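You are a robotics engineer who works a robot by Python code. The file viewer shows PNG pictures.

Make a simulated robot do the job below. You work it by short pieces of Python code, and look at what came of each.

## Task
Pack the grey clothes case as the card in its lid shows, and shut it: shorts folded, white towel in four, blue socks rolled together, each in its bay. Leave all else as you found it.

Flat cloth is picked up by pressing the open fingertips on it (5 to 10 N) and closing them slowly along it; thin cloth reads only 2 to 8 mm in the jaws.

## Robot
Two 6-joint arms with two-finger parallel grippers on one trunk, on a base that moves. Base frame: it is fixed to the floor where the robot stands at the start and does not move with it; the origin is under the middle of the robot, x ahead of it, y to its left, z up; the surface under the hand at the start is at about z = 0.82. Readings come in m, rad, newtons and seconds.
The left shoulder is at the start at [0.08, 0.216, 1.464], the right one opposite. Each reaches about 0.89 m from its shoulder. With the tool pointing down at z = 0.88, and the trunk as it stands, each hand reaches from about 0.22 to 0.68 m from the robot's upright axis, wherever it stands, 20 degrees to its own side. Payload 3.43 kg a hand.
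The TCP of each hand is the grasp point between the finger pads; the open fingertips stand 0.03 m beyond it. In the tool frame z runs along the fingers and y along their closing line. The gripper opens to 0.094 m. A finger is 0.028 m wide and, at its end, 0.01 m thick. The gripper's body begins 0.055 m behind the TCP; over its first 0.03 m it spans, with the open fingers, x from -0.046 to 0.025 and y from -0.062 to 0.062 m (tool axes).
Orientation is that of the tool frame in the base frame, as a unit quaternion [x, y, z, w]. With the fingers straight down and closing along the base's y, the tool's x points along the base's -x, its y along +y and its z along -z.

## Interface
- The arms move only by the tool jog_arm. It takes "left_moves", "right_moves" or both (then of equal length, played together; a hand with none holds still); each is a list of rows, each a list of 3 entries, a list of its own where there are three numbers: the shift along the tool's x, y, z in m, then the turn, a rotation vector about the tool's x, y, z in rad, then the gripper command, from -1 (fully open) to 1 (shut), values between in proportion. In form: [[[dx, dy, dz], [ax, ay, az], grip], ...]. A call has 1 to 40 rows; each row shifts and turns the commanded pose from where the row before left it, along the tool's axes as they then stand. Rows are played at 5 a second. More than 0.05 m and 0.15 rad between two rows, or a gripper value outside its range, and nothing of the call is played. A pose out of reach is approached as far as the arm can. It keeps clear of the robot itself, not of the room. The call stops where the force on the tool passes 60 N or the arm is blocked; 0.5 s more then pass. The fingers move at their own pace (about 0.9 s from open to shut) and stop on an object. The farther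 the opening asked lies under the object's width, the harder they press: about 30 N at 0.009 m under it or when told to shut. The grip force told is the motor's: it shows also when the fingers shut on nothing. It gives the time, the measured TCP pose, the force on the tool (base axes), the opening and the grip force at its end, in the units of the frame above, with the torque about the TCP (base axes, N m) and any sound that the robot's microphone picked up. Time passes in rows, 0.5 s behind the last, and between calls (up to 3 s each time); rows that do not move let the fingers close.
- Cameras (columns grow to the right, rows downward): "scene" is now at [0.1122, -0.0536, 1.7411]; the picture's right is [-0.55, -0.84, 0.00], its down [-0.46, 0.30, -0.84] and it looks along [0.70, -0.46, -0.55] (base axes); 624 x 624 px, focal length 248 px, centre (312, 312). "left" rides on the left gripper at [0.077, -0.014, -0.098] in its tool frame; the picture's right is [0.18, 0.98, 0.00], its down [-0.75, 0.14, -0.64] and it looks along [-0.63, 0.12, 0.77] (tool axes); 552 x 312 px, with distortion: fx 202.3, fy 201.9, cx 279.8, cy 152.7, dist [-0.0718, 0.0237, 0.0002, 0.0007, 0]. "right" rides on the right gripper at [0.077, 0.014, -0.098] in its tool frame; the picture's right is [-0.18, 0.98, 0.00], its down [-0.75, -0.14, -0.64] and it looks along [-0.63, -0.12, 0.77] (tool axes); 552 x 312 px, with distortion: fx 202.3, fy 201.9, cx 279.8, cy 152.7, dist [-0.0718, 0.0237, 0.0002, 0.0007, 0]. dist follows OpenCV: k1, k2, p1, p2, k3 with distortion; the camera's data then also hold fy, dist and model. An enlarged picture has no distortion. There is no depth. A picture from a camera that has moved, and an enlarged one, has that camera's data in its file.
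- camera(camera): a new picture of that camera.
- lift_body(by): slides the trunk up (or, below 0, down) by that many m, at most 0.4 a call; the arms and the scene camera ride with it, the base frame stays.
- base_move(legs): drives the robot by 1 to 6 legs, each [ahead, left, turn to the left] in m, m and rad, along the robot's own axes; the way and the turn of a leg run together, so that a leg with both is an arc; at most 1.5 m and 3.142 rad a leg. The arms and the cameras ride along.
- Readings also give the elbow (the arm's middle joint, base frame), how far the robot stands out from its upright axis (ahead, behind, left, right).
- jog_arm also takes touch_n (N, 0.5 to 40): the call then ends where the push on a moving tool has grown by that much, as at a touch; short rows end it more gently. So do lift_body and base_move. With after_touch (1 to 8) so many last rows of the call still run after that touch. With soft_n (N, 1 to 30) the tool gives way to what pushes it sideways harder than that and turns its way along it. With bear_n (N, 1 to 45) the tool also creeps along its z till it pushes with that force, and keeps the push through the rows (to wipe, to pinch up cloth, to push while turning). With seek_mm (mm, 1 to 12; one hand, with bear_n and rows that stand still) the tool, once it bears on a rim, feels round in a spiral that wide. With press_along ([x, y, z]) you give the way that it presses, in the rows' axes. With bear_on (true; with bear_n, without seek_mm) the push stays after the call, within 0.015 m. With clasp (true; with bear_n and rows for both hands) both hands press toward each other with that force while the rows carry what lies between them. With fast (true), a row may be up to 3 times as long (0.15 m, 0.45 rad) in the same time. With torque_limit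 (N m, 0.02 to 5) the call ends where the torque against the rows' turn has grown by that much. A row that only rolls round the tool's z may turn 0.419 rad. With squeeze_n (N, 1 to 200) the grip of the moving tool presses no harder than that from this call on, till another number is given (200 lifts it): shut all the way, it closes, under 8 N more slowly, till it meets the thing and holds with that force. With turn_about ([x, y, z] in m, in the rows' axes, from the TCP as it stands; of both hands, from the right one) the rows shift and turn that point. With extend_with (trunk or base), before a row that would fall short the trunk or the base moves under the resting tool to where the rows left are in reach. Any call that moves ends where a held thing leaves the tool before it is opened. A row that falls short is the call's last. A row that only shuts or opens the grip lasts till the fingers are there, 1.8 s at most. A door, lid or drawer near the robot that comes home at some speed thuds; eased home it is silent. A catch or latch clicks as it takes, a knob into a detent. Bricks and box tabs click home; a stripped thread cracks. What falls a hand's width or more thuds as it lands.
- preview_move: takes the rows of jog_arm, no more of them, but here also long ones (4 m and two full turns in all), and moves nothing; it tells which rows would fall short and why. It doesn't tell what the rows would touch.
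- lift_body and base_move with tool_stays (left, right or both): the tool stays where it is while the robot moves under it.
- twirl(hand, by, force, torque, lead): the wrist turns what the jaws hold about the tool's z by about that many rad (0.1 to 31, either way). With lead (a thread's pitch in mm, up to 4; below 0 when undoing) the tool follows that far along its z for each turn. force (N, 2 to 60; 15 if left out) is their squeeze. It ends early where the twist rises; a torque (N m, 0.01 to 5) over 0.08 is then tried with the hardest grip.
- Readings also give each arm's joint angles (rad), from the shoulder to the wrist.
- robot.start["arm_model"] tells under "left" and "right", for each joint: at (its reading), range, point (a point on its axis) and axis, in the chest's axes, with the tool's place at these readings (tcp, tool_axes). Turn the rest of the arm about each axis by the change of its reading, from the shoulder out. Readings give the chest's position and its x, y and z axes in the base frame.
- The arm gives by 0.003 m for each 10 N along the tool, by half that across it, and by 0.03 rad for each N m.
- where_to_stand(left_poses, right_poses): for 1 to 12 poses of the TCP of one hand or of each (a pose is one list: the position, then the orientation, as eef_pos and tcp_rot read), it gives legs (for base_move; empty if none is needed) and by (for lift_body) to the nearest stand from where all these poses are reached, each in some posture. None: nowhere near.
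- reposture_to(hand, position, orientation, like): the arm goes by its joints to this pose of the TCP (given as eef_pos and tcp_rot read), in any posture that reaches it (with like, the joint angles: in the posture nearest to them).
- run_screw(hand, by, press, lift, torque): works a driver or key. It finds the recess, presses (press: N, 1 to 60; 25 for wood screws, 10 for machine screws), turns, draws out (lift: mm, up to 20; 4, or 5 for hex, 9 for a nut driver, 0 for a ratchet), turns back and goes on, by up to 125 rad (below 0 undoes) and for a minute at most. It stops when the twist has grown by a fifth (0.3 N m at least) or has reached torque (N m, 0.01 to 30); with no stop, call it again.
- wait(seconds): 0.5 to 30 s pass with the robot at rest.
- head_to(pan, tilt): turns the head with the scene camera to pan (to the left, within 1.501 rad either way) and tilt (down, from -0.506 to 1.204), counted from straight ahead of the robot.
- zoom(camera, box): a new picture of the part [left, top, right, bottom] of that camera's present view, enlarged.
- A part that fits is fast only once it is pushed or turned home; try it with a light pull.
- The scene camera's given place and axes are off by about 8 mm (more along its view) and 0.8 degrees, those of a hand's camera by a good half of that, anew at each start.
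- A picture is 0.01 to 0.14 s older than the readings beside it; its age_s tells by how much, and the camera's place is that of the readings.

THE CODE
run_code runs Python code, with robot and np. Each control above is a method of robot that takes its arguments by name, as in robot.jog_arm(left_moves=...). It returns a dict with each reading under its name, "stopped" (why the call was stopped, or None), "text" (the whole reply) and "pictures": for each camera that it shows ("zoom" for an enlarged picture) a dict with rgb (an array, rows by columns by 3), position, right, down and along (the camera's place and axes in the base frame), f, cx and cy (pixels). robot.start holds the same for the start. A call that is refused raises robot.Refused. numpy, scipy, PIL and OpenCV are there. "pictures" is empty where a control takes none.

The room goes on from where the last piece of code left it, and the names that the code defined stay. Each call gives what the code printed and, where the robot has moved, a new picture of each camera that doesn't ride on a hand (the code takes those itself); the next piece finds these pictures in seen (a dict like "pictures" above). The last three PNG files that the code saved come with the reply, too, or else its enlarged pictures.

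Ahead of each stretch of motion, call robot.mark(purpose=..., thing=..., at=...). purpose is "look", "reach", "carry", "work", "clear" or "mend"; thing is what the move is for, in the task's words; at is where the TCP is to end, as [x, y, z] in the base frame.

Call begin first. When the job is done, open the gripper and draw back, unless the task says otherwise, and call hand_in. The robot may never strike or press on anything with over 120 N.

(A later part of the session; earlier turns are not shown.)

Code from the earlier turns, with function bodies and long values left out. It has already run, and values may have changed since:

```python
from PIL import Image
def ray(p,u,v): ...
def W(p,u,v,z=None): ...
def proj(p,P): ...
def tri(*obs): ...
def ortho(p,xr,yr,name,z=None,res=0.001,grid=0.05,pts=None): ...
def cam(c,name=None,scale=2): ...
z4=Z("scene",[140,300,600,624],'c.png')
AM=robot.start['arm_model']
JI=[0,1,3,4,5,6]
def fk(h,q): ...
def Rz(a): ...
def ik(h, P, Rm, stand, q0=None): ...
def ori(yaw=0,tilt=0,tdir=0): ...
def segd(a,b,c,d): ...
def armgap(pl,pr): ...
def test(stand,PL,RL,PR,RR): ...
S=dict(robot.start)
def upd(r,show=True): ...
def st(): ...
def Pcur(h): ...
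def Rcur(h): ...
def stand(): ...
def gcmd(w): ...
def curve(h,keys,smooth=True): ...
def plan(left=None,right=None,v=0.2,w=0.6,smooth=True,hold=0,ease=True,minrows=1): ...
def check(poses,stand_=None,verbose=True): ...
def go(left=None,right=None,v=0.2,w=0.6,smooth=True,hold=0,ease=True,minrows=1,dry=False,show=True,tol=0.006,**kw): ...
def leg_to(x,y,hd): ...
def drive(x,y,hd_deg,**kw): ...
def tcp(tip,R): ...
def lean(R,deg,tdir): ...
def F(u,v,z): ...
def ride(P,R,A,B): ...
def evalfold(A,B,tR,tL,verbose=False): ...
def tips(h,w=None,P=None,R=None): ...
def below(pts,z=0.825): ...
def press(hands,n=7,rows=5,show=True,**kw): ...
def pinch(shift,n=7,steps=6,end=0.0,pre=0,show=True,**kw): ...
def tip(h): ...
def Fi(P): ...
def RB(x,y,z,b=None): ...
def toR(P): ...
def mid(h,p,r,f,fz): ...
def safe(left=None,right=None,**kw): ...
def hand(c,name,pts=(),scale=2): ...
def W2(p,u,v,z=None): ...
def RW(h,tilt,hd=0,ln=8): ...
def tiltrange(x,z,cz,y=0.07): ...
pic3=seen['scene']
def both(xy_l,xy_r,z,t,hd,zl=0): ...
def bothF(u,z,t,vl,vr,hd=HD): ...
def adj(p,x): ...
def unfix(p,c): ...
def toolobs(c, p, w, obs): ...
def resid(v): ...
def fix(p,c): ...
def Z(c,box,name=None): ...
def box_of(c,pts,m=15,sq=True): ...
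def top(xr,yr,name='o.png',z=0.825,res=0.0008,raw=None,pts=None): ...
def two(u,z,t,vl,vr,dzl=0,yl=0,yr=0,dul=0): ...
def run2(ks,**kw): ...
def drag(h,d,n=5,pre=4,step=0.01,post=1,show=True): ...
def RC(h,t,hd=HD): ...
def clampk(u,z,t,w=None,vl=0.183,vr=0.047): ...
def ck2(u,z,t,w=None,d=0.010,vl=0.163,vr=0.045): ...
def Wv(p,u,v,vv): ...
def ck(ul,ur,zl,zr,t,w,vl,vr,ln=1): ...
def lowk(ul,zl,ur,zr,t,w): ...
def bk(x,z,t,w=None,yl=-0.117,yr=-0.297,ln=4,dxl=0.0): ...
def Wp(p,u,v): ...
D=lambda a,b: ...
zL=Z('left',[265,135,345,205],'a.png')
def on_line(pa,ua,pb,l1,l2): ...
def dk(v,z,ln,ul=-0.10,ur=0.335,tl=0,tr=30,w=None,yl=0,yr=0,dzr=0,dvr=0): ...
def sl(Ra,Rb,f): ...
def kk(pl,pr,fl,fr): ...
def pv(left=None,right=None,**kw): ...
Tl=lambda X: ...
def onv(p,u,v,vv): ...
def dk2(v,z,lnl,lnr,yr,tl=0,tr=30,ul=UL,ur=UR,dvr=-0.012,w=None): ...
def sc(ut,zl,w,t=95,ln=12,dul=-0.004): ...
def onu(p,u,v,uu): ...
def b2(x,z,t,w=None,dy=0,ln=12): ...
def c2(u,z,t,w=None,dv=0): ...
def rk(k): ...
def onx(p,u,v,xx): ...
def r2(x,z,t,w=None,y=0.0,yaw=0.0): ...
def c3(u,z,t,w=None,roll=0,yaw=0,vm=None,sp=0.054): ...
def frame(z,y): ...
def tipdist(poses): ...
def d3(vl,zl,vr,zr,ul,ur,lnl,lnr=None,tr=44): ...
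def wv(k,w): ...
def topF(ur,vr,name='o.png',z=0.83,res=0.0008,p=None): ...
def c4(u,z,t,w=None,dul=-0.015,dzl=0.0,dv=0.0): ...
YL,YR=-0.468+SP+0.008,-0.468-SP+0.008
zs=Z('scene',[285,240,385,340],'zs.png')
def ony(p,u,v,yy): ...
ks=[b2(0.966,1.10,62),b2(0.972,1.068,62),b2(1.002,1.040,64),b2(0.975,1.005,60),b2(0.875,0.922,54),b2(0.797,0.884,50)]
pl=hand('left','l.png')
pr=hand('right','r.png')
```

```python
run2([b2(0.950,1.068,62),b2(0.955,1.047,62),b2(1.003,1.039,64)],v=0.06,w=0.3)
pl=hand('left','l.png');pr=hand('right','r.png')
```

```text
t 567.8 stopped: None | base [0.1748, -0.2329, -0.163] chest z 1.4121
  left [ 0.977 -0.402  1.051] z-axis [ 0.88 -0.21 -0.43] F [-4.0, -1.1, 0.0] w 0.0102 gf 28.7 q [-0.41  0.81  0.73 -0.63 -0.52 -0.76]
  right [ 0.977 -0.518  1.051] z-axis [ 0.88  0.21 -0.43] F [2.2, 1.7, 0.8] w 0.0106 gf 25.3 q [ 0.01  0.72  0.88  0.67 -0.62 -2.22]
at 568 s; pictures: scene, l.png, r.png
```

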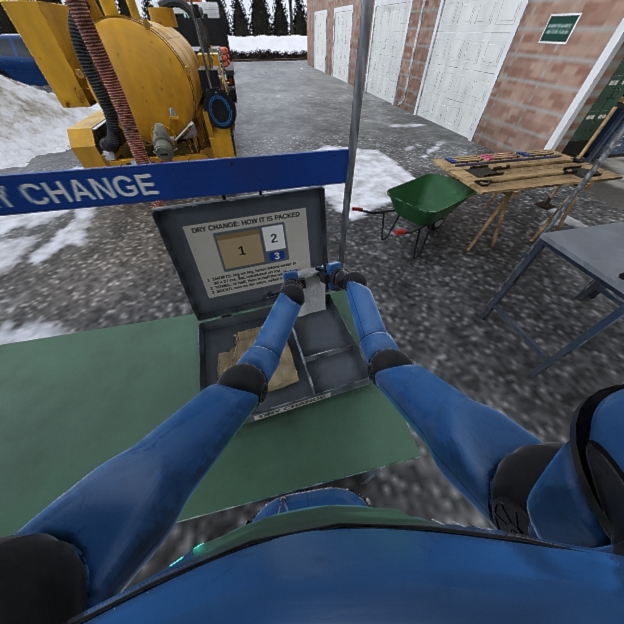

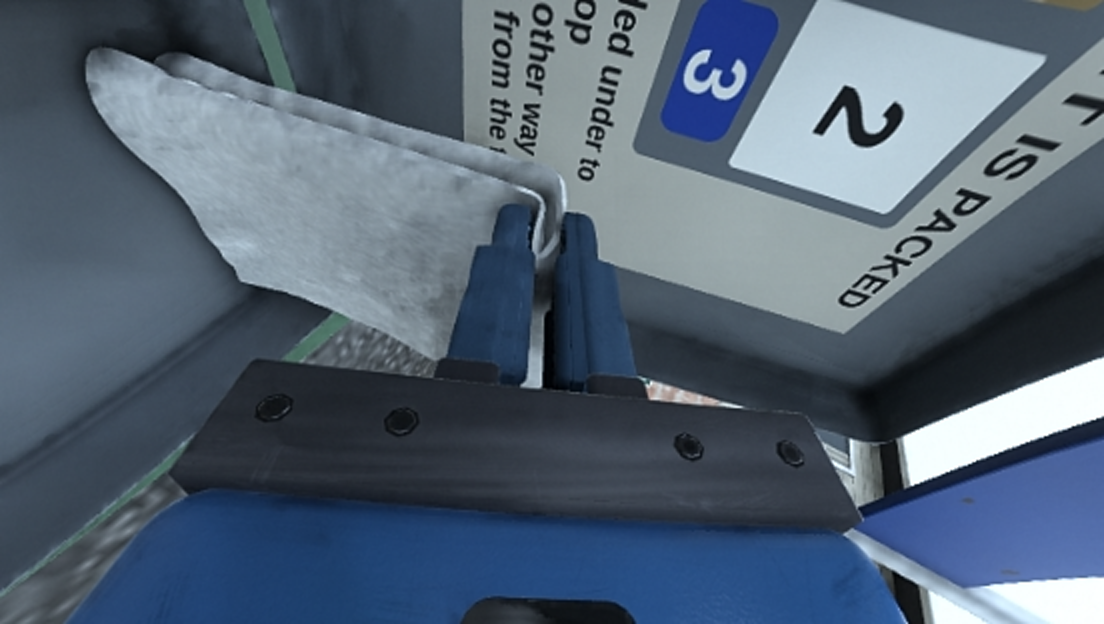

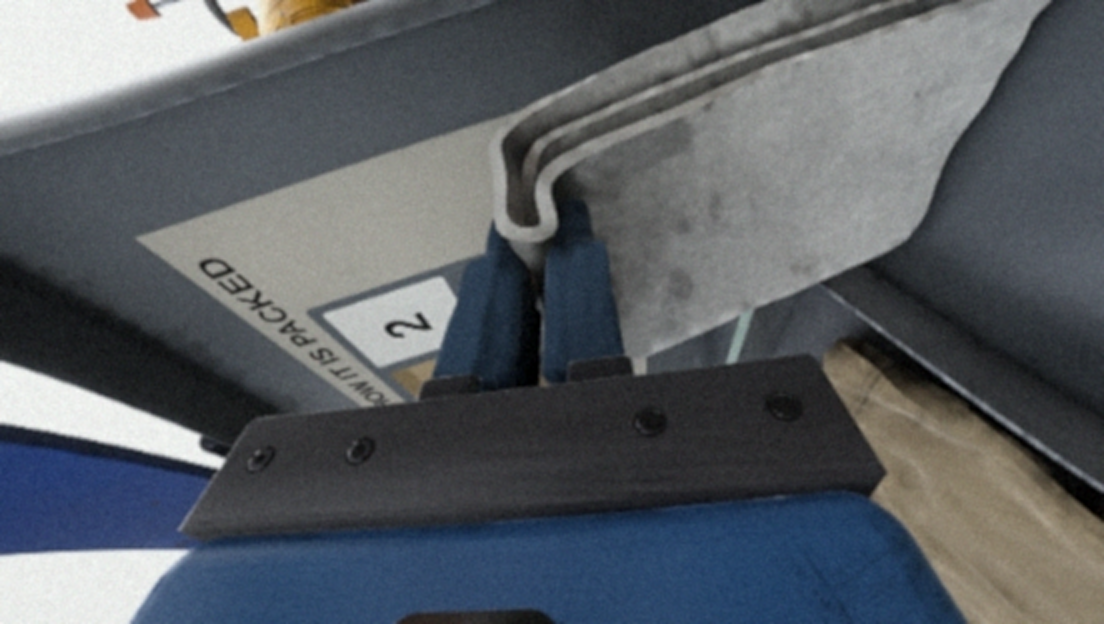

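```python
zs=Z('scene',[290,275,345,330],'zs.png')
print(tri((pl,92/2,55/2),(pr,912/2,238/2)))
print([W2(pl,*uv,0.827).round(3) for uv in[(88,70),(140,165),(200,225),(240,280),(155,62)]],[W2(pr,*uv,0.827).round(3) for uv in[(912,238),(950,150),(1045,3)]])
```

```text
(array([ 0.975, -0.405,  0.823]), [0.005495443942824306, 0.005495443942823785])
[array([ 0.975, -0.409,  0.827]), array([ 0.968, -0.452,  0.827]), array([ 0.974, -0.497,  0.827]), array([ 0.975, -0.55 ,  0.827]), array([ 0.999, -0.411,  0.827])] [array([ 0.968, -0.41 ,  0.827]), array([ 0.977, -0.465,  0.827]), array([ 0.979, -0.526,  0.827])]
at 569 s; pictures: zs.png
```

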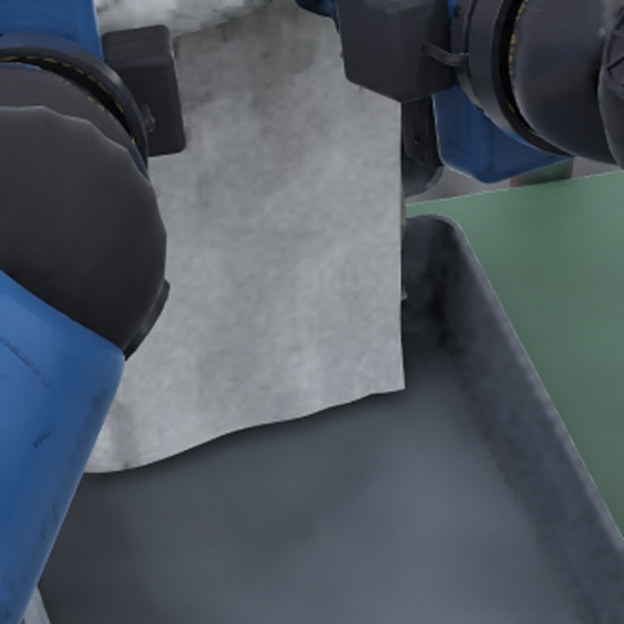

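```python
ks=[b2(1.018,1.048,66),b2(1.012,1.033,65),b2(0.978,1.018,62),b2(0.955,0.985,60),b2(0.875,0.918,54),b2(0.800,0.886,50)]
run2(ks,v=0.07,w=0.3)
pl=hand('left','l.png');pr=hand('right','r.png');zs=top((0.68,1.08),(-0.62,-0.32),'o.png',z=0.84,res=0.0006)
```

```text
t 574.2 stopped: None | base [0.1747, -0.2329, -0.163] chest z 1.4121
  left [ 0.777 -0.403  0.906] z-axis [ 0.75 -0.21 -0.63] F [-2.3, 0.9, 1.8] w 0.0099 gf 27.6 q [-0.61  0.33  1.22 -0.55 -0.79 -0.66]
  right [ 0.777 -0.518  0.905] z-axis [ 0.75  0.21 -0.63] F [3.2, 0.6, -0.6] w 0.0102 gf 25.6 q [ 0.08  0.17  1.43  0.53 -0.85 -2.11]
at 574 s; pictures: scene, l.png, r.png, o.png
```

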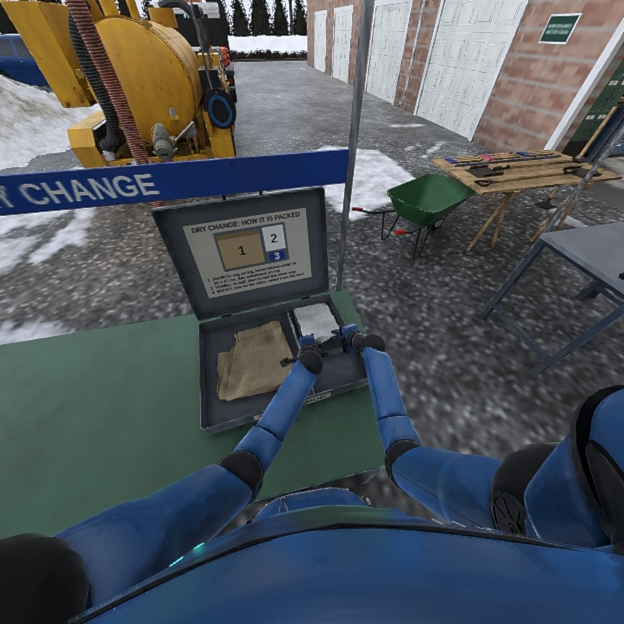

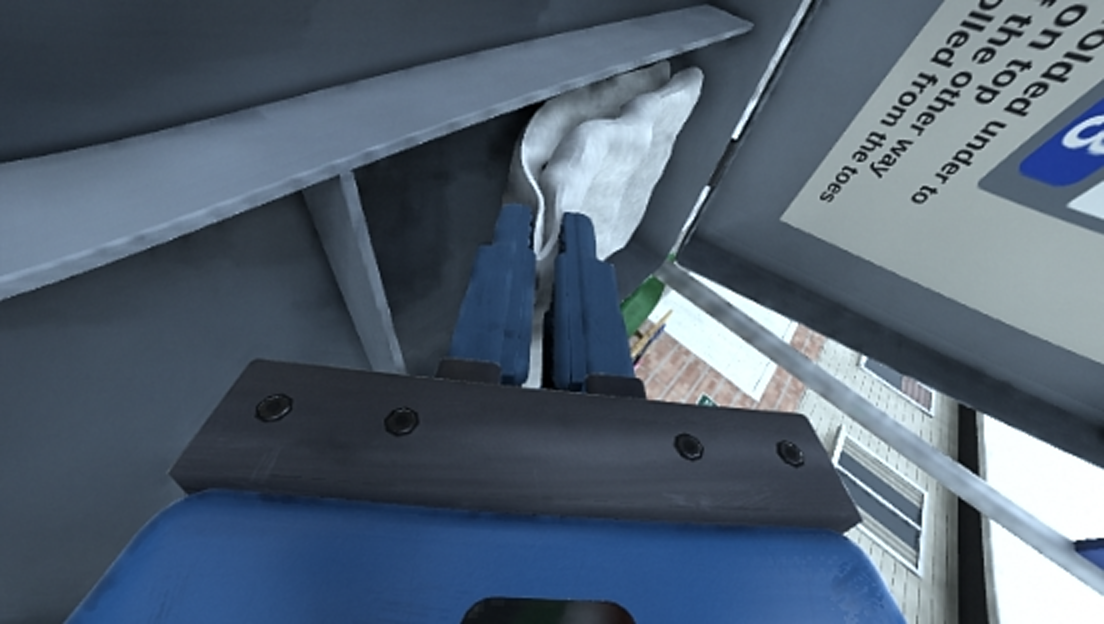

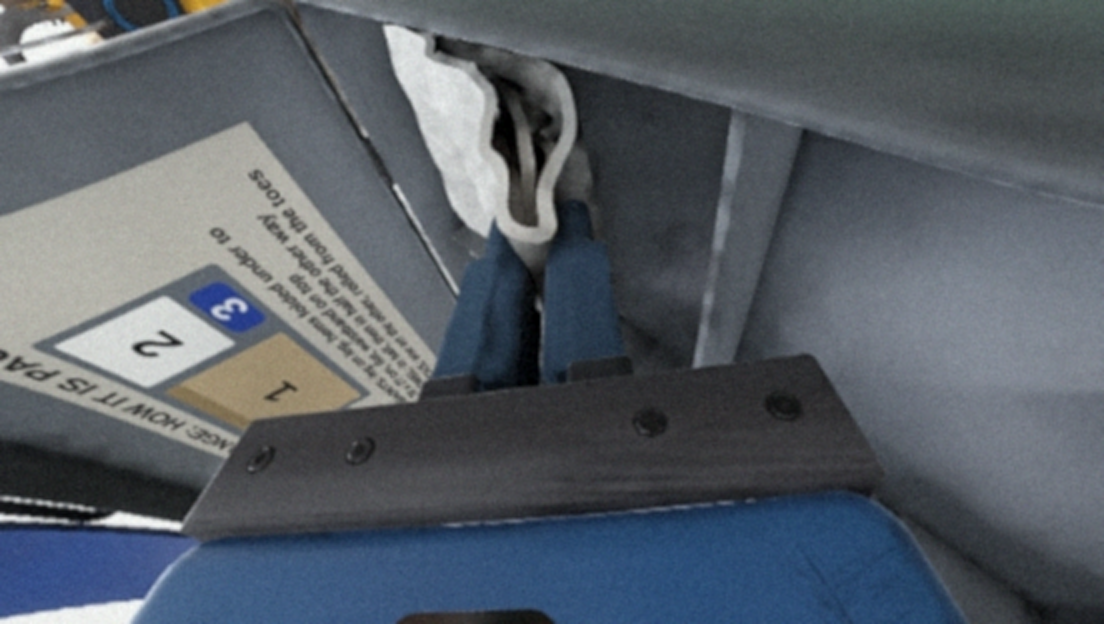

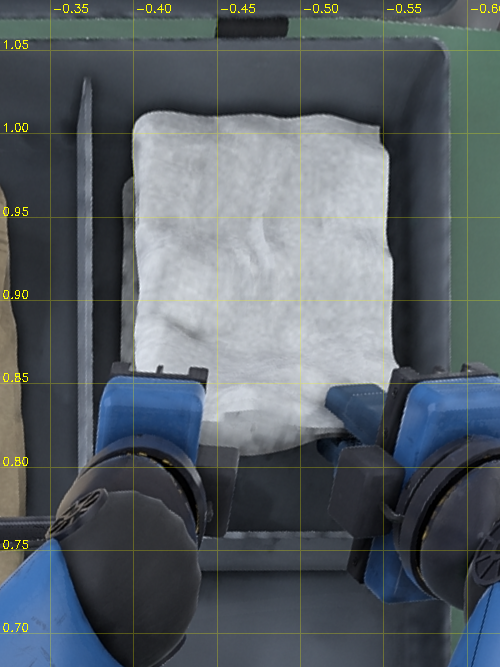

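```python
st()
print(tips('left'), tips('right'))
import inspect
```

```text
t 574.2 stopped: None | base [0.1747, -0.2329, -0.163] chest z 1.4121
  left [ 0.777 -0.403  0.906] z-axis [ 0.75 -0.21 -0.63] F [-2.3, 0.9, 1.8] w 0.0099 gf 27.6 q [-0.61  0.33  1.22 -0.55 -0.79 -0.66]
  right [ 0.777 -0.518  0.905] z-axis [ 0.75  0.21 -0.63] F [3.2, 0.6, -0.6] w 0.0102 gf 25.6 q [ 0.08  0.17  1.43  0.53 -0.85 -2.11]
[array([ 0.797, -0.409,  0.883]), array([ 0.803, -0.409,  0.891])] [array([ 0.803, -0.512,  0.89 ]), array([ 0.797, -0.512,  0.882])]
at 574 s; pictures: none, as the robot has not moved
```

```python
p=top((0.55,1.08),(-0.65,-0.25),'o.png',z=0.85,res=0.0006,raw='raw.png')
pl=hand('left','hl.png')
print(YL,YR)
```

```text
-0.40850000000000003 -0.5115000000000001
at 574 s; pictures: raw.png, o.png, hl.png
```

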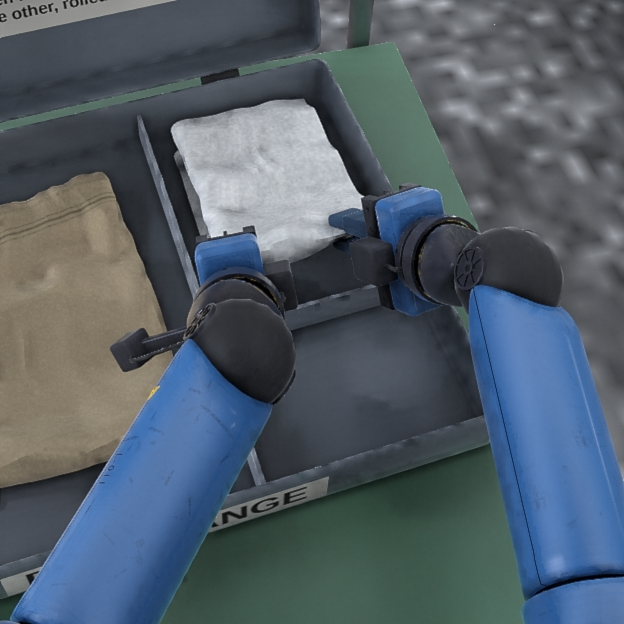

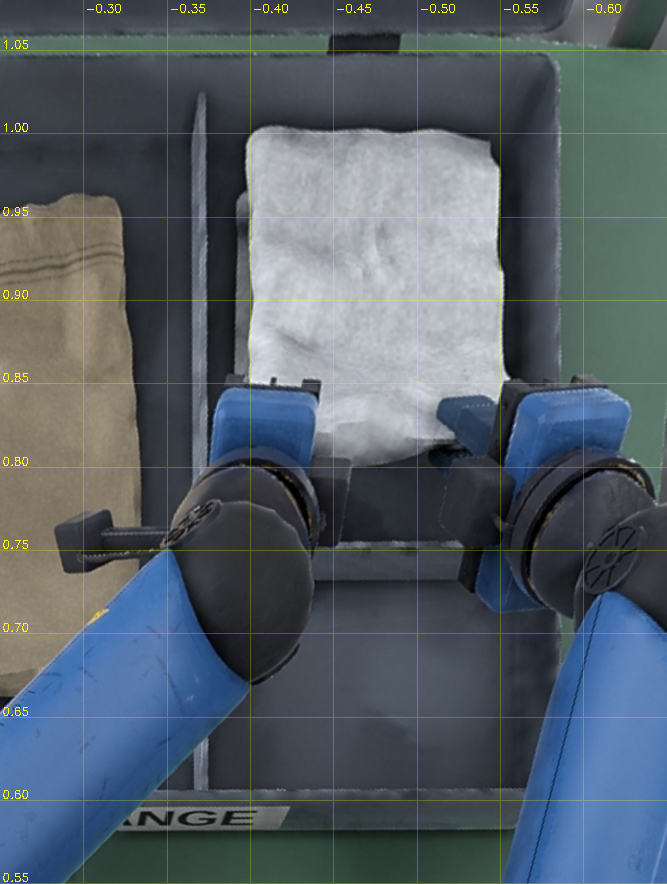

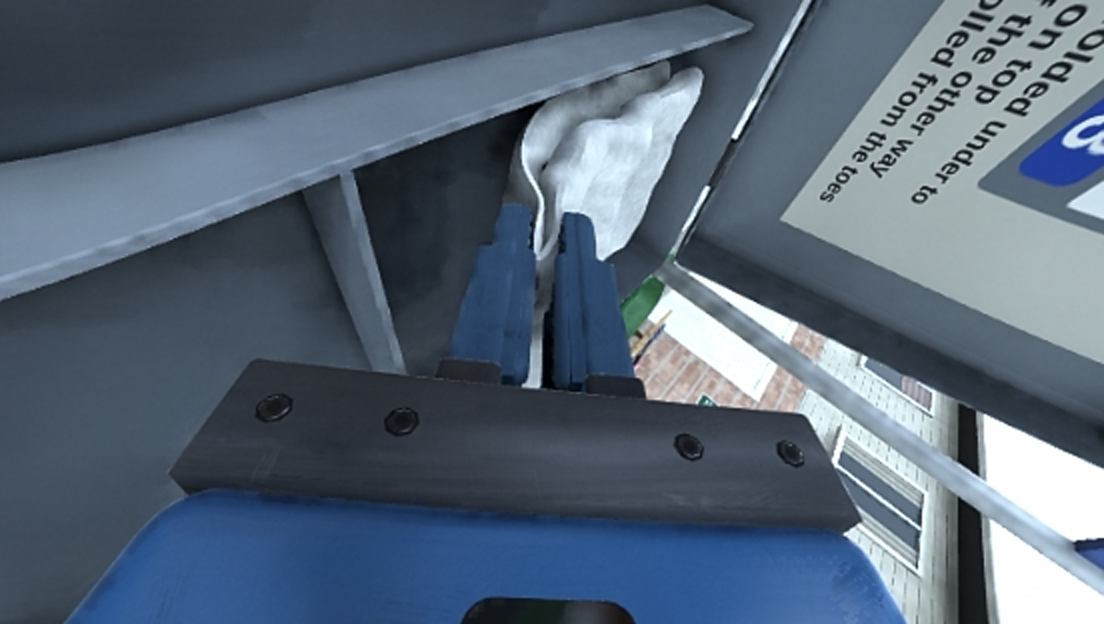

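```python
robot.mark(purpose='carry',thing='white towel',at=[0.785,-0.403,0.895])
run2([b2(0.808,0.875,47)],v=0.06)
robot.mark(purpose='clear',thing='white towel',at=[0.72,-0.40,0.99])
run2([b2(0.808,0.877,47,0.028)],hold=2)
run2([b2(0.780,0.905,47),b2(0.72,0.97,42)],v=0.12)
p=top((0.55,1.08),(-0.65,-0.25),'o.png',z=0.84,res=0.0006,raw='raw.png')
pl=hand('left','hl.png')
```

```text
t 575.1 stopped: None | base [0.1748, -0.2329, -0.163] chest z 1.4121
  left [ 0.787 -0.402  0.894] z-axis [ 0.71 -0.2  -0.67] F [-1.5, 0.8, 2.3] w 0.0096 gf 27.5 q [-0.58  0.37  1.14 -0.49 -0.79 -0.7 ]
  right [ 0.787 -0.517  0.895] z-axis [ 0.72  0.21 -0.66] F [3.2, 1.3, 0.9] w 0.0102 gf 25.8 q [ 0.07  0.22  1.36  0.5  -0.87 -2.08]
t 576.2 stopped: None | base [0.1747, -0.2329, -0.163] chest z 1.4121
  left [ 0.786 -0.403  0.897] z-axis [ 0.72 -0.2  -0.67] F [-1.3, 0.8, -0.2] w 0.0278 gf 0.0 q [-0.59  0.36  1.16 -0.49 -0.8  -0.7 ]
  right [ 0.786 -0.518  0.897] z-axis [ 0.72  0.21 -0.67] F [2.9, 1.0, 0.3] w 0.0285 gf 0.1 q [ 0.08  0.22  1.37  0.5  -0.88 -2.08]
t 577.9 stopped: None | base [0.1747, -0.2329, -0.163] chest z 1.4121
  left [ 0.7   -0.401  0.991] z-axis [ 0.66 -0.21 -0.72] F [-2.2, 0.9, -0.8] w 0.0278 gf 0.1 q [-0.7   0.22  1.7  -0.38 -1.25 -0.8 ]
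  right [ 0.7   -0.517  0.992] z-axis [ 0.65  0.2  -0.73] F [2.7, -0.3, -0.4] w 0.0285 gf 0.1 q [ 0.12  0.04  1.92  0.4  -1.32 -1.89]
at 578 s; pictures: scene, raw.png, o.png, hl.png
```

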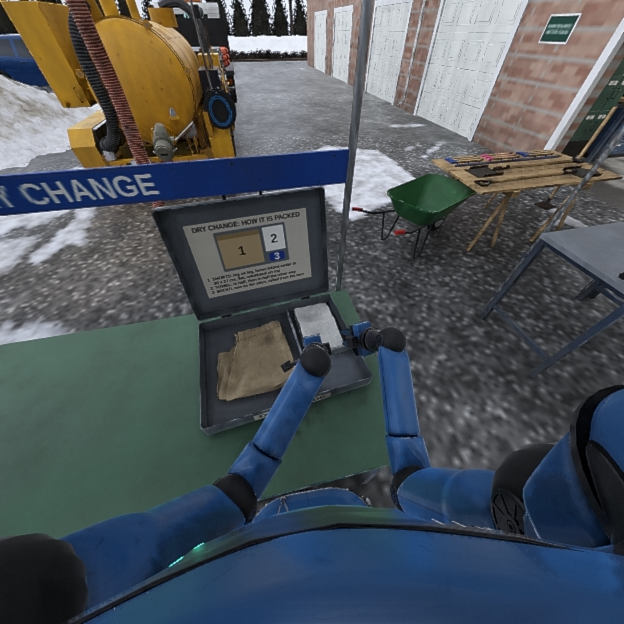

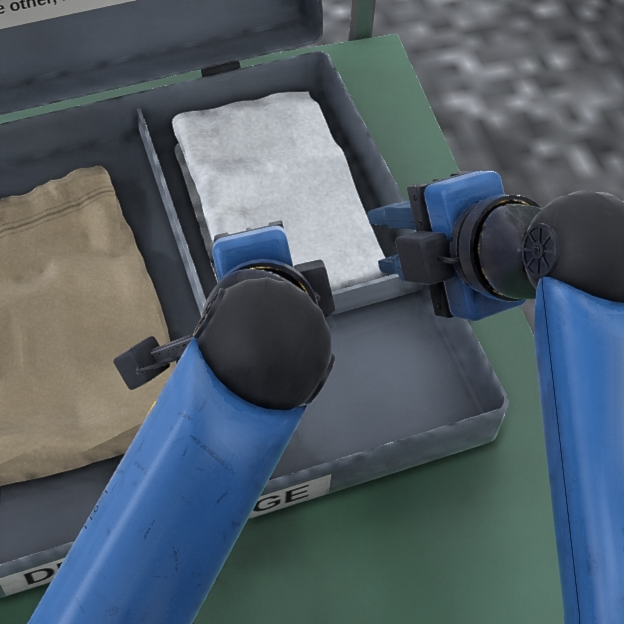

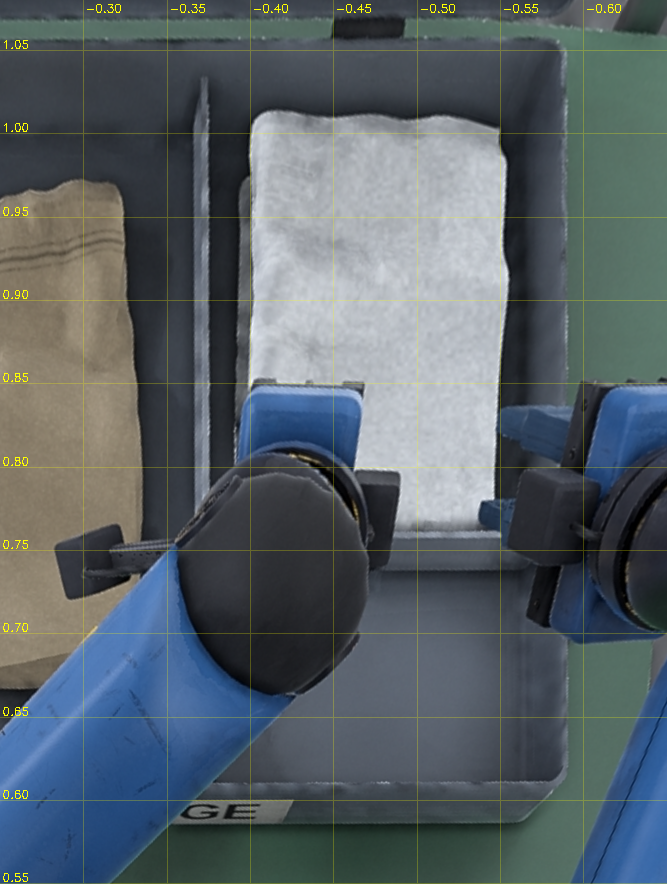

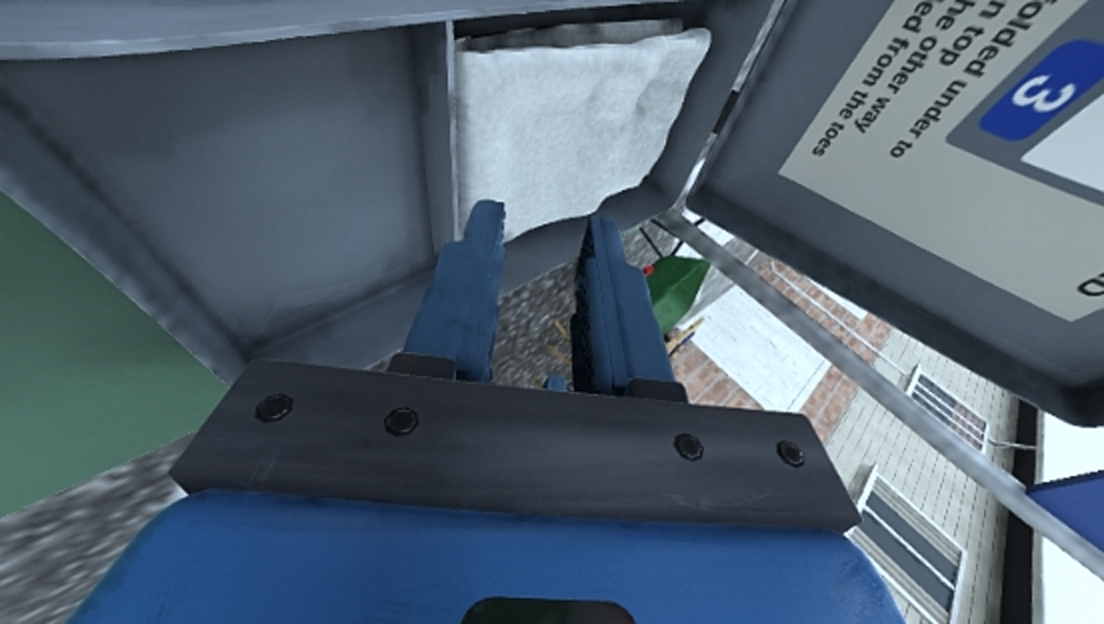

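```python
a=Z('left',[200,0,380,130],'zl.png')
pr=hand('right','hr.png')
b=Z('right',[170,0,370,140],'zr.png')
```

```text
at 578 s; pictures: zl.png, hr.png, zr.png
```

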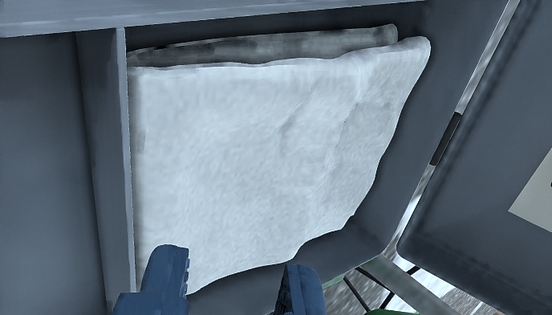

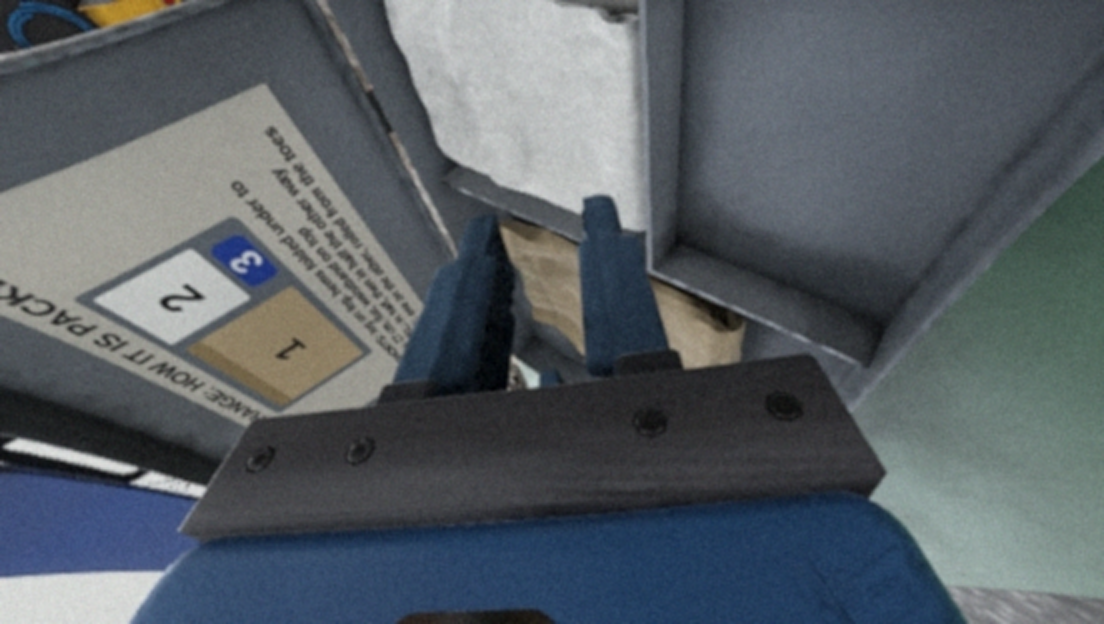

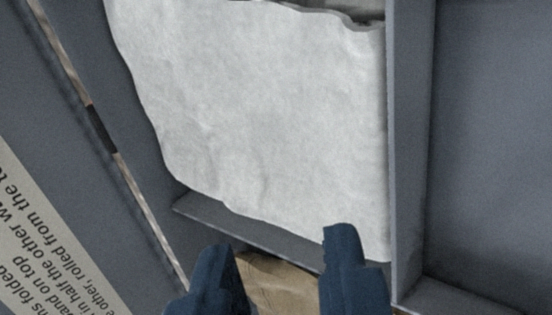

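```python
np.set_printoptions(precision=3,suppress=True,linewidth=160)
for h in ('left','right'):
    print(h)
    for k,v in AM[h].items(): print(k,np.array(v).round(3).tolist())
print(JI)
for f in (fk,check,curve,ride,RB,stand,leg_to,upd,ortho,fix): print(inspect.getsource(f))
import os;print(sorted(os.listdir('.'))[:80])
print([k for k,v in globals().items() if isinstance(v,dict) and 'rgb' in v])
```

```text
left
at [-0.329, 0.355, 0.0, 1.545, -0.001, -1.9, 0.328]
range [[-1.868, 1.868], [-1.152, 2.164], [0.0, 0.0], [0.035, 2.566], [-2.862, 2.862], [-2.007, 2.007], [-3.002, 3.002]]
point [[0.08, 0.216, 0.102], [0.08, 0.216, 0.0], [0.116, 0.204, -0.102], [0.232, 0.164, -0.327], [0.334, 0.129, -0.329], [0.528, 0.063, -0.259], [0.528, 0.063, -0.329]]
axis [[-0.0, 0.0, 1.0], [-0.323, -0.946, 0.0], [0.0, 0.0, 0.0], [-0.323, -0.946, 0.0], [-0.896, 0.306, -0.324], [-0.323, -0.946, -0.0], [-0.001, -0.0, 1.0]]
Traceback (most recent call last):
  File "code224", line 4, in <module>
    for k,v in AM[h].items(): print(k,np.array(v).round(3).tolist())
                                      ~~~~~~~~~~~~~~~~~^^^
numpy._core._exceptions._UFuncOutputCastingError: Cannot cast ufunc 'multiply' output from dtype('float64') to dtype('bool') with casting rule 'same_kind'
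at 578 s; pictures: none, as the robot has not moved
```

```python
for k in ['pic0','pic1','z1','z2','z4','pic2','z5','ztw','pic3','z6','z7','zL','zS','zR','zT','zT2','zR2','zT3','ps','za','zs','zr','zs2','zs3']:
    p=globals()[k]
    try:
        uv=proj(p,np.array([[0.55,0.94,0.82],[0.93,1.05,0.82]]))
        ok=((uv>0)&(uv<np.array(p['rgb'].shape[1::-1]))).all()
        print(k,ok,np.round(p['position'],2),round(p['f']))
    except Exception as e: print(k,e)
print(S['robot x, y, heading'], list(S.keys()))
```

```text
pic0 False [ 0.11 -0.05  1.74] 248
pic1 True [0.11 0.04 1.72] 248
z1 False [0.31 0.49 1.24] 774
z2 False [0.22 0.33 1.73] 3446
z4 True [0.11 0.04 1.72] 337
pic2 True [0.25 0.01 1.72] 248
z5 False [0.25 0.01 1.72] 816
ztw False [0.25 0.01 1.72] 2584
pic3 True [0.38 0.44 1.69] 248
z6 False [0.3  0.33 1.56] 861
z7 False [ 0.26 -0.18  1.65] 886
zL False [0.55 0.91 1.16] 898
zS False [0.06 0.48 1.68] 1348
zR False [0.95 0.56 0.97] 361
zT False [0.34 0.62 1.65] 1410
zT2 False [0.34 0.61 1.73] 861
zR2 False [0.87 0.67 0.99] 355
zT3 False [0.34 0.61 1.73] 1723
ps True [0.34 0.61 1.73] 248
za False [0.33 0.61 0.82] 474
zs False [ 0.28 -0.26  1.66] 1477
zr False [0.31 0.3  0.81] 474
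zs2 False [0.   0.27 1.73] 2215
zs3 False [0.22 0.33 1.73] 1632
[0.1747, -0.2329, -0.163] ['stopped', 'text', 'clock', 'left_eef_pos', 'left_tcp_rot', 'left_force', 'left_torque', 'left_grip_width', 'left_grip_force', 'left_joint angles', 'left_elbow', 'right_eef_pos', 'right_tcp_rot', 'right_force', 'right_torque', 'right_grip_width', 'right_grip_force', 'right_joint angles', 'right_elbow', 'trunk travel left (down, up)', 'robot x, y, heading', 'stands out', 'chest position', 'chest axes', 'head pan, tilt', 'pictures', 'arm_model', "left joints allow a turn about the tool's z of", "right joints allow a turn about the tool's z of", 'left_mean force', 'right_mean force', 'stopped in row 15 (right hand)']
at 578 s; pictures: none, as the robot has not moved
```

```python
ortho(pic3,(0.35,1.15),(0.55,1.35),'o.png',z=0.823,res=0.001)
ortho(z4,(0.35,1.15),(0.55,1.35),'a.png',z=0.823,res=0.001)
Image.fromarray(zL['rgb']).save('b.png')
```

```text
at 578 s; pictures: o.png, a.png, b.png
```

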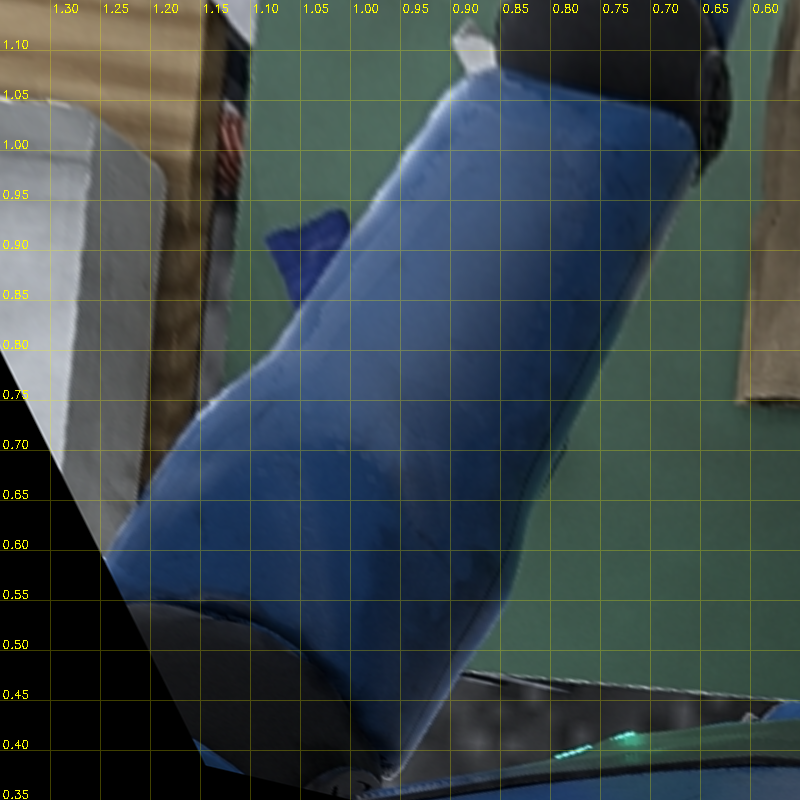

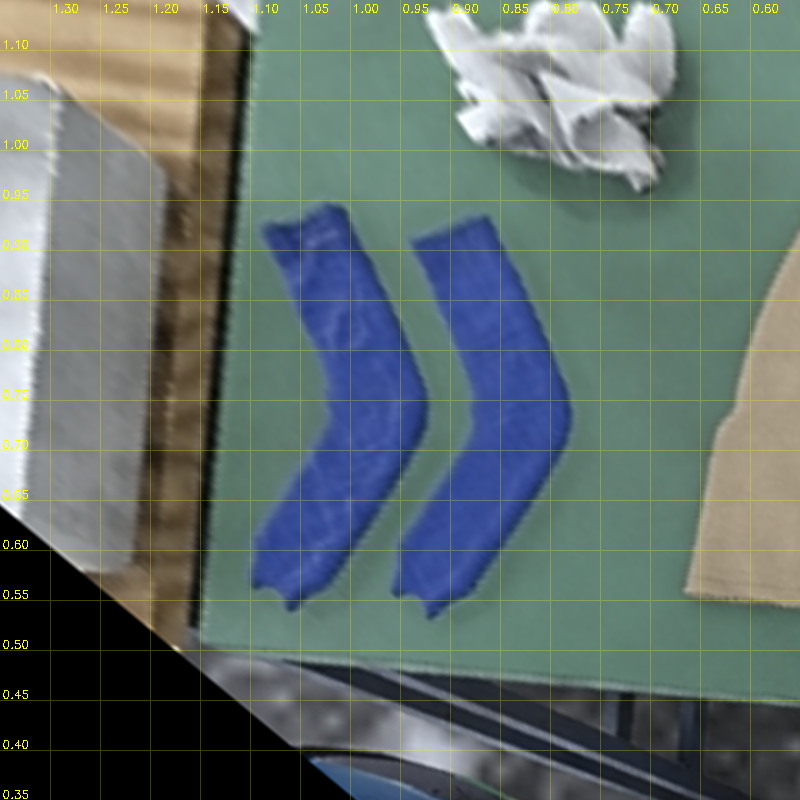

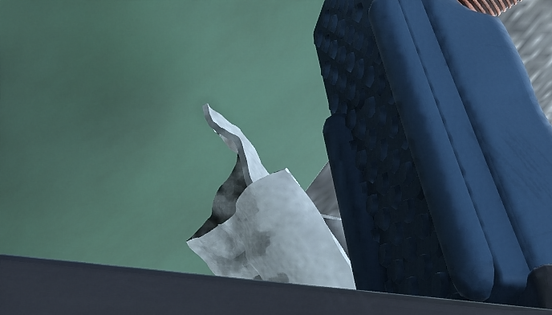

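```python
print(S['trunk travel left (down, up)'],S['stands out'])
def qs(h,P,R,s,q0=None):
    q,e,pp=ik(h,P,R,s,q0);return q[JI].round(2),round(e,4),pp[1].round(2)
for cz in (1.41,1.35):
  s=(0.28,0.76,np.radians(35),cz)
  print('chest',cz)
  for nm,h,tp,R in [('L toe','left',[0.603,1.031,0.82],ori(56)),('L toe place','left',[0.598,0.895,0.82],ori(56)),('L hover','left',[0.59,1.03,0.96],ori(56,12,10)),
                  ('R cuff','right',[0.884,1.017,0.82],ori(114)),('R cuff t','right',[0.884,1.017,0.82],ori(114,12,114)),('R place','right',[0.872,0.872,0.82],ori(114)),('R hover','right',[0.87,1.0,0.96],ori(114,12,114))]:
    print(nm,*qs(h,tcp(tp,R),R,s))
```

```text
[-0.744, 0.096] [0.6, 0.38, 0.35, 0.38]
chest 1.41
L toe [-0.48  0.08  1.62  0.   -1.7   0.85] 0.0 [0.29 0.99 1.05]
L toe place [-0.84  0.08  1.61  0.   -1.7   1.21] 0.0 [0.29 0.97 1.05]
L hover [-0.49 -0.    2.15 -0.01 -1.94  0.85] 0.0 [0.26 0.99 1.05]
R cuff [-0.14  0.72  0.62 -0.   -1.34 -1.24] 0.0 [0.66 0.81 1.16]
R cuff t [-0.06  0.65  0.74  0.21 -1.34 -1.36] 0.0 [0.66 0.78 1.14]
R place [ 0.07  0.33  1.28 -0.   -1.61 -1.45] 0.0 [0.6  0.71 1.08]
R hover [-0.05  0.55  1.36  0.21 -1.85 -1.27] 0.0 [0.64 0.76 1.12]
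chest 1.35
L toe [-0.48  0.09  1.79  0.   -1.88  0.85] 0.0 [0.29 0.99 0.99]
L toe place [-0.84  0.1   1.78  0.   -1.88  1.21] 0.0 [0.29 0.97 0.99]
L hover [-0.49  0.02  2.28 -0.01 -2.01  0.85] 0.021 [0.27 0.99 0.99]
R cuff [-0.14  0.65  0.94 -0.   -1.59 -1.24] 0.0 [0.65 0.8  1.09]
R cuff t [-0.06  0.6   1.02  0.2  -1.57 -1.32] 0.0 [0.65 0.77 1.07]
R place [ 0.07  0.33  1.47 -0.   -1.8  -1.45] 0.0 [0.6  0.71 1.02]
R hover [-0.05  0.6   1.46  0.22 -2.   -1.23] 0.0 [0.65 0.77 1.07]
at 578 s; pictures: none, as the robot has not moved
```

```python
SB=(0.28,0.76,np.radians(35),1.41)
Rl=ori(56,14,10);Rr=ori(114,12,80)
hl=ride(tcp([0.575,1.07,0.955],Rl),Rl,SB,stand());hr=ride(tcp([0.89,0.93,0.955],Rr),Rr,SB,stand())
print(hl[0],hr[0])
go([(hl[0],hl[1],0.045)],[(hr[0],hr[1],0.045)],dry=True)
```

```text
[ 0.596 -0.213  0.984] [ 0.725 -0.541  0.984]
left rows 19 max err 0.000 at 16 min elbow z 1.05 max dq 0.10 end q [-0.36 -0.05  2.18  0.02 -1.88  0.73]
right rows 19 max err 0.000 at 0 min elbow z 1.05 max dq 0.04 end q [ 0.06  0.41  1.57  0.16 -1.83 -1.39]
min arm gap 0.12 at 0
every row is in reach
at 578 s; pictures: scene
```

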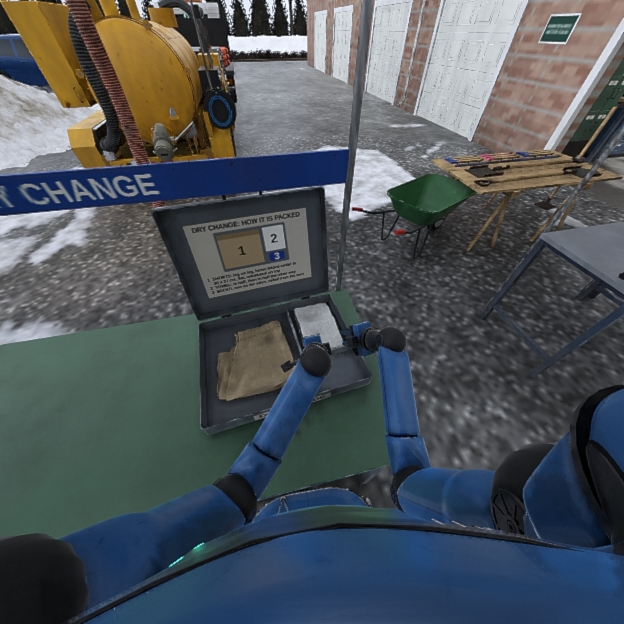

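```python
robot.mark(purpose='reach',thing='blue sock',at=[0.575,1.07,0.985])
safe([(hl[0],hl[1],0.045)],[(hr[0],hr[1],0.045)],v=0.25,w=0.75)
l1=leg_to(0.20,0.45,0.0)
# second leg from the expected end of the first
b0=list(S['robot x, y, heading']);S['robot x, y, heading']=[0.20,0.45,0.0];l2=leg_to(0.28,0.76,np.radians(35));S['robot x, y, heading']=b0
print(l1,l2)
upd(robot.base_move(legs=[l1,l2]))
upd(robot.head_to(pan=-0.15,tilt=1.0),False)
p=top((0.45,1.05),(0.7,1.2),'o.png',z=0.823,res=0.0007,raw='raw.png')
```

```text
t 581.4 stopped: None | base [0.1747, -0.2329, -0.163] chest z 1.4121
  left [ 0.596 -0.213  0.984] z-axis [ 0.2  -0.14 -0.97] F [0.7, -0.4, -0.4] w 0.0448 gf 0.1 q [-0.35 -0.06  2.18  0.03 -1.87  0.73]
  right [ 0.725 -0.541  0.985] z-axis [ 0.17  0.12 -0.98] F [0.1, -0.1, -0.6] w 0.0454 gf 0.2 q [ 0.06  0.41  1.57  0.16 -1.84 -1.38]
[-0.030412391128990347, 0.6834492825301424, 0.163] [0.17218079249722004, 0.275865027706124, 0.6108652381980153]
t 587.5 stopped: None | base [0.2877, 0.7397, 0.616] chest z 1.4121
  left [0.572 1.048 0.985] z-axis [ 0.24  0.04 -0.97] F [-1.3, -0.7, 1.7] w 0.0448 gf 0.0 q [-0.35 -0.06  2.18  0.02 -1.87  0.73]
  right [0.894 0.904 0.985] z-axis [ 0.03  0.21 -0.98] F [1.5, 2.4, -2.9] w 0.0454 gf 0.1 q [ 0.06  0.41  1.57  0.16 -1.84 -1.38]
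at 589 s; pictures: scene, raw.png, o.png
```

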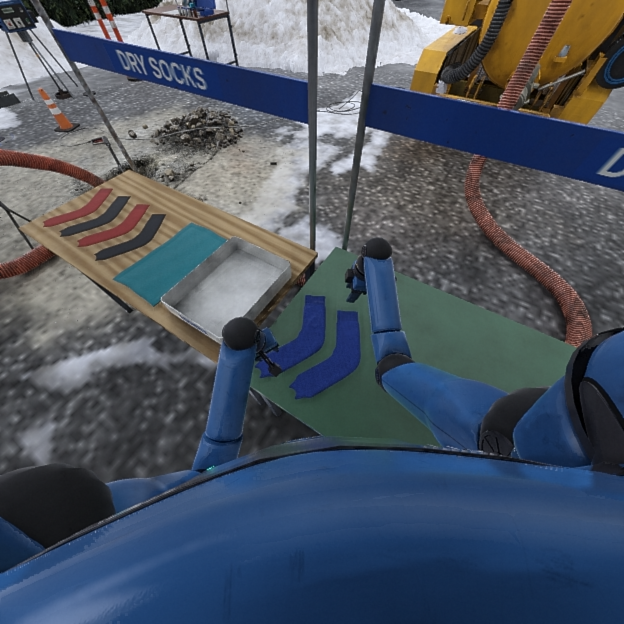

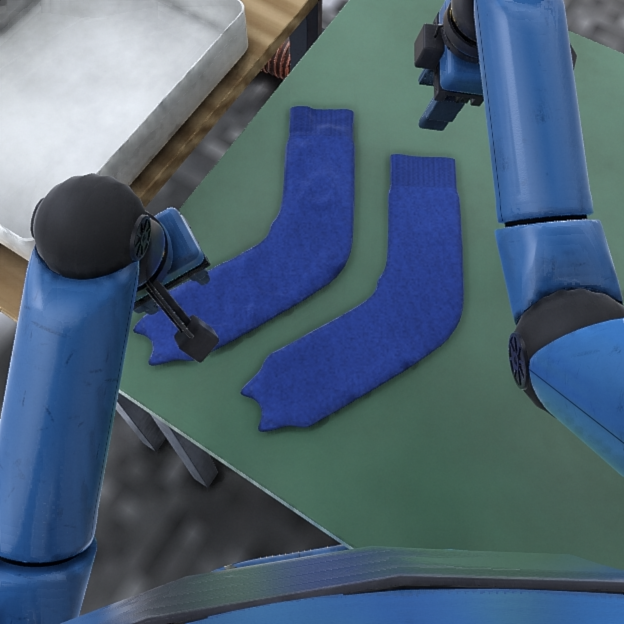

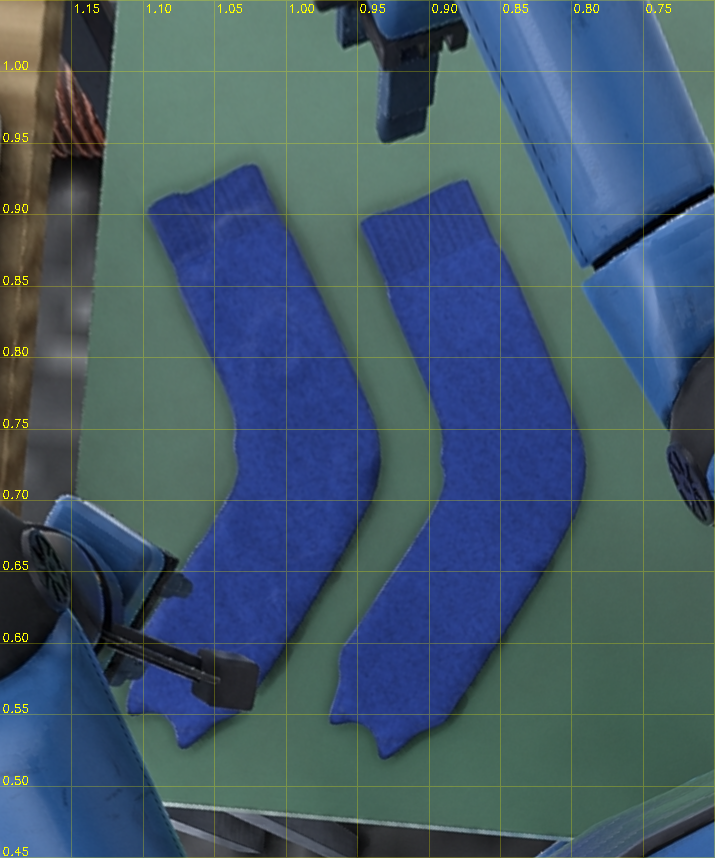

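```python
pS0=p
pl=hand('left','hl.png');pr=hand('right',None)
ortho(pl,(0.45,1.05),(0.7,1.2),'a.png',z=0.823,res=0.0009)
ortho(pr,(0.45,1.05),(0.7,1.2),'b.png',z=0.823,res=0.0009);
```

```text
at 589 s; pictures: hl.png, a.png, b.png
```

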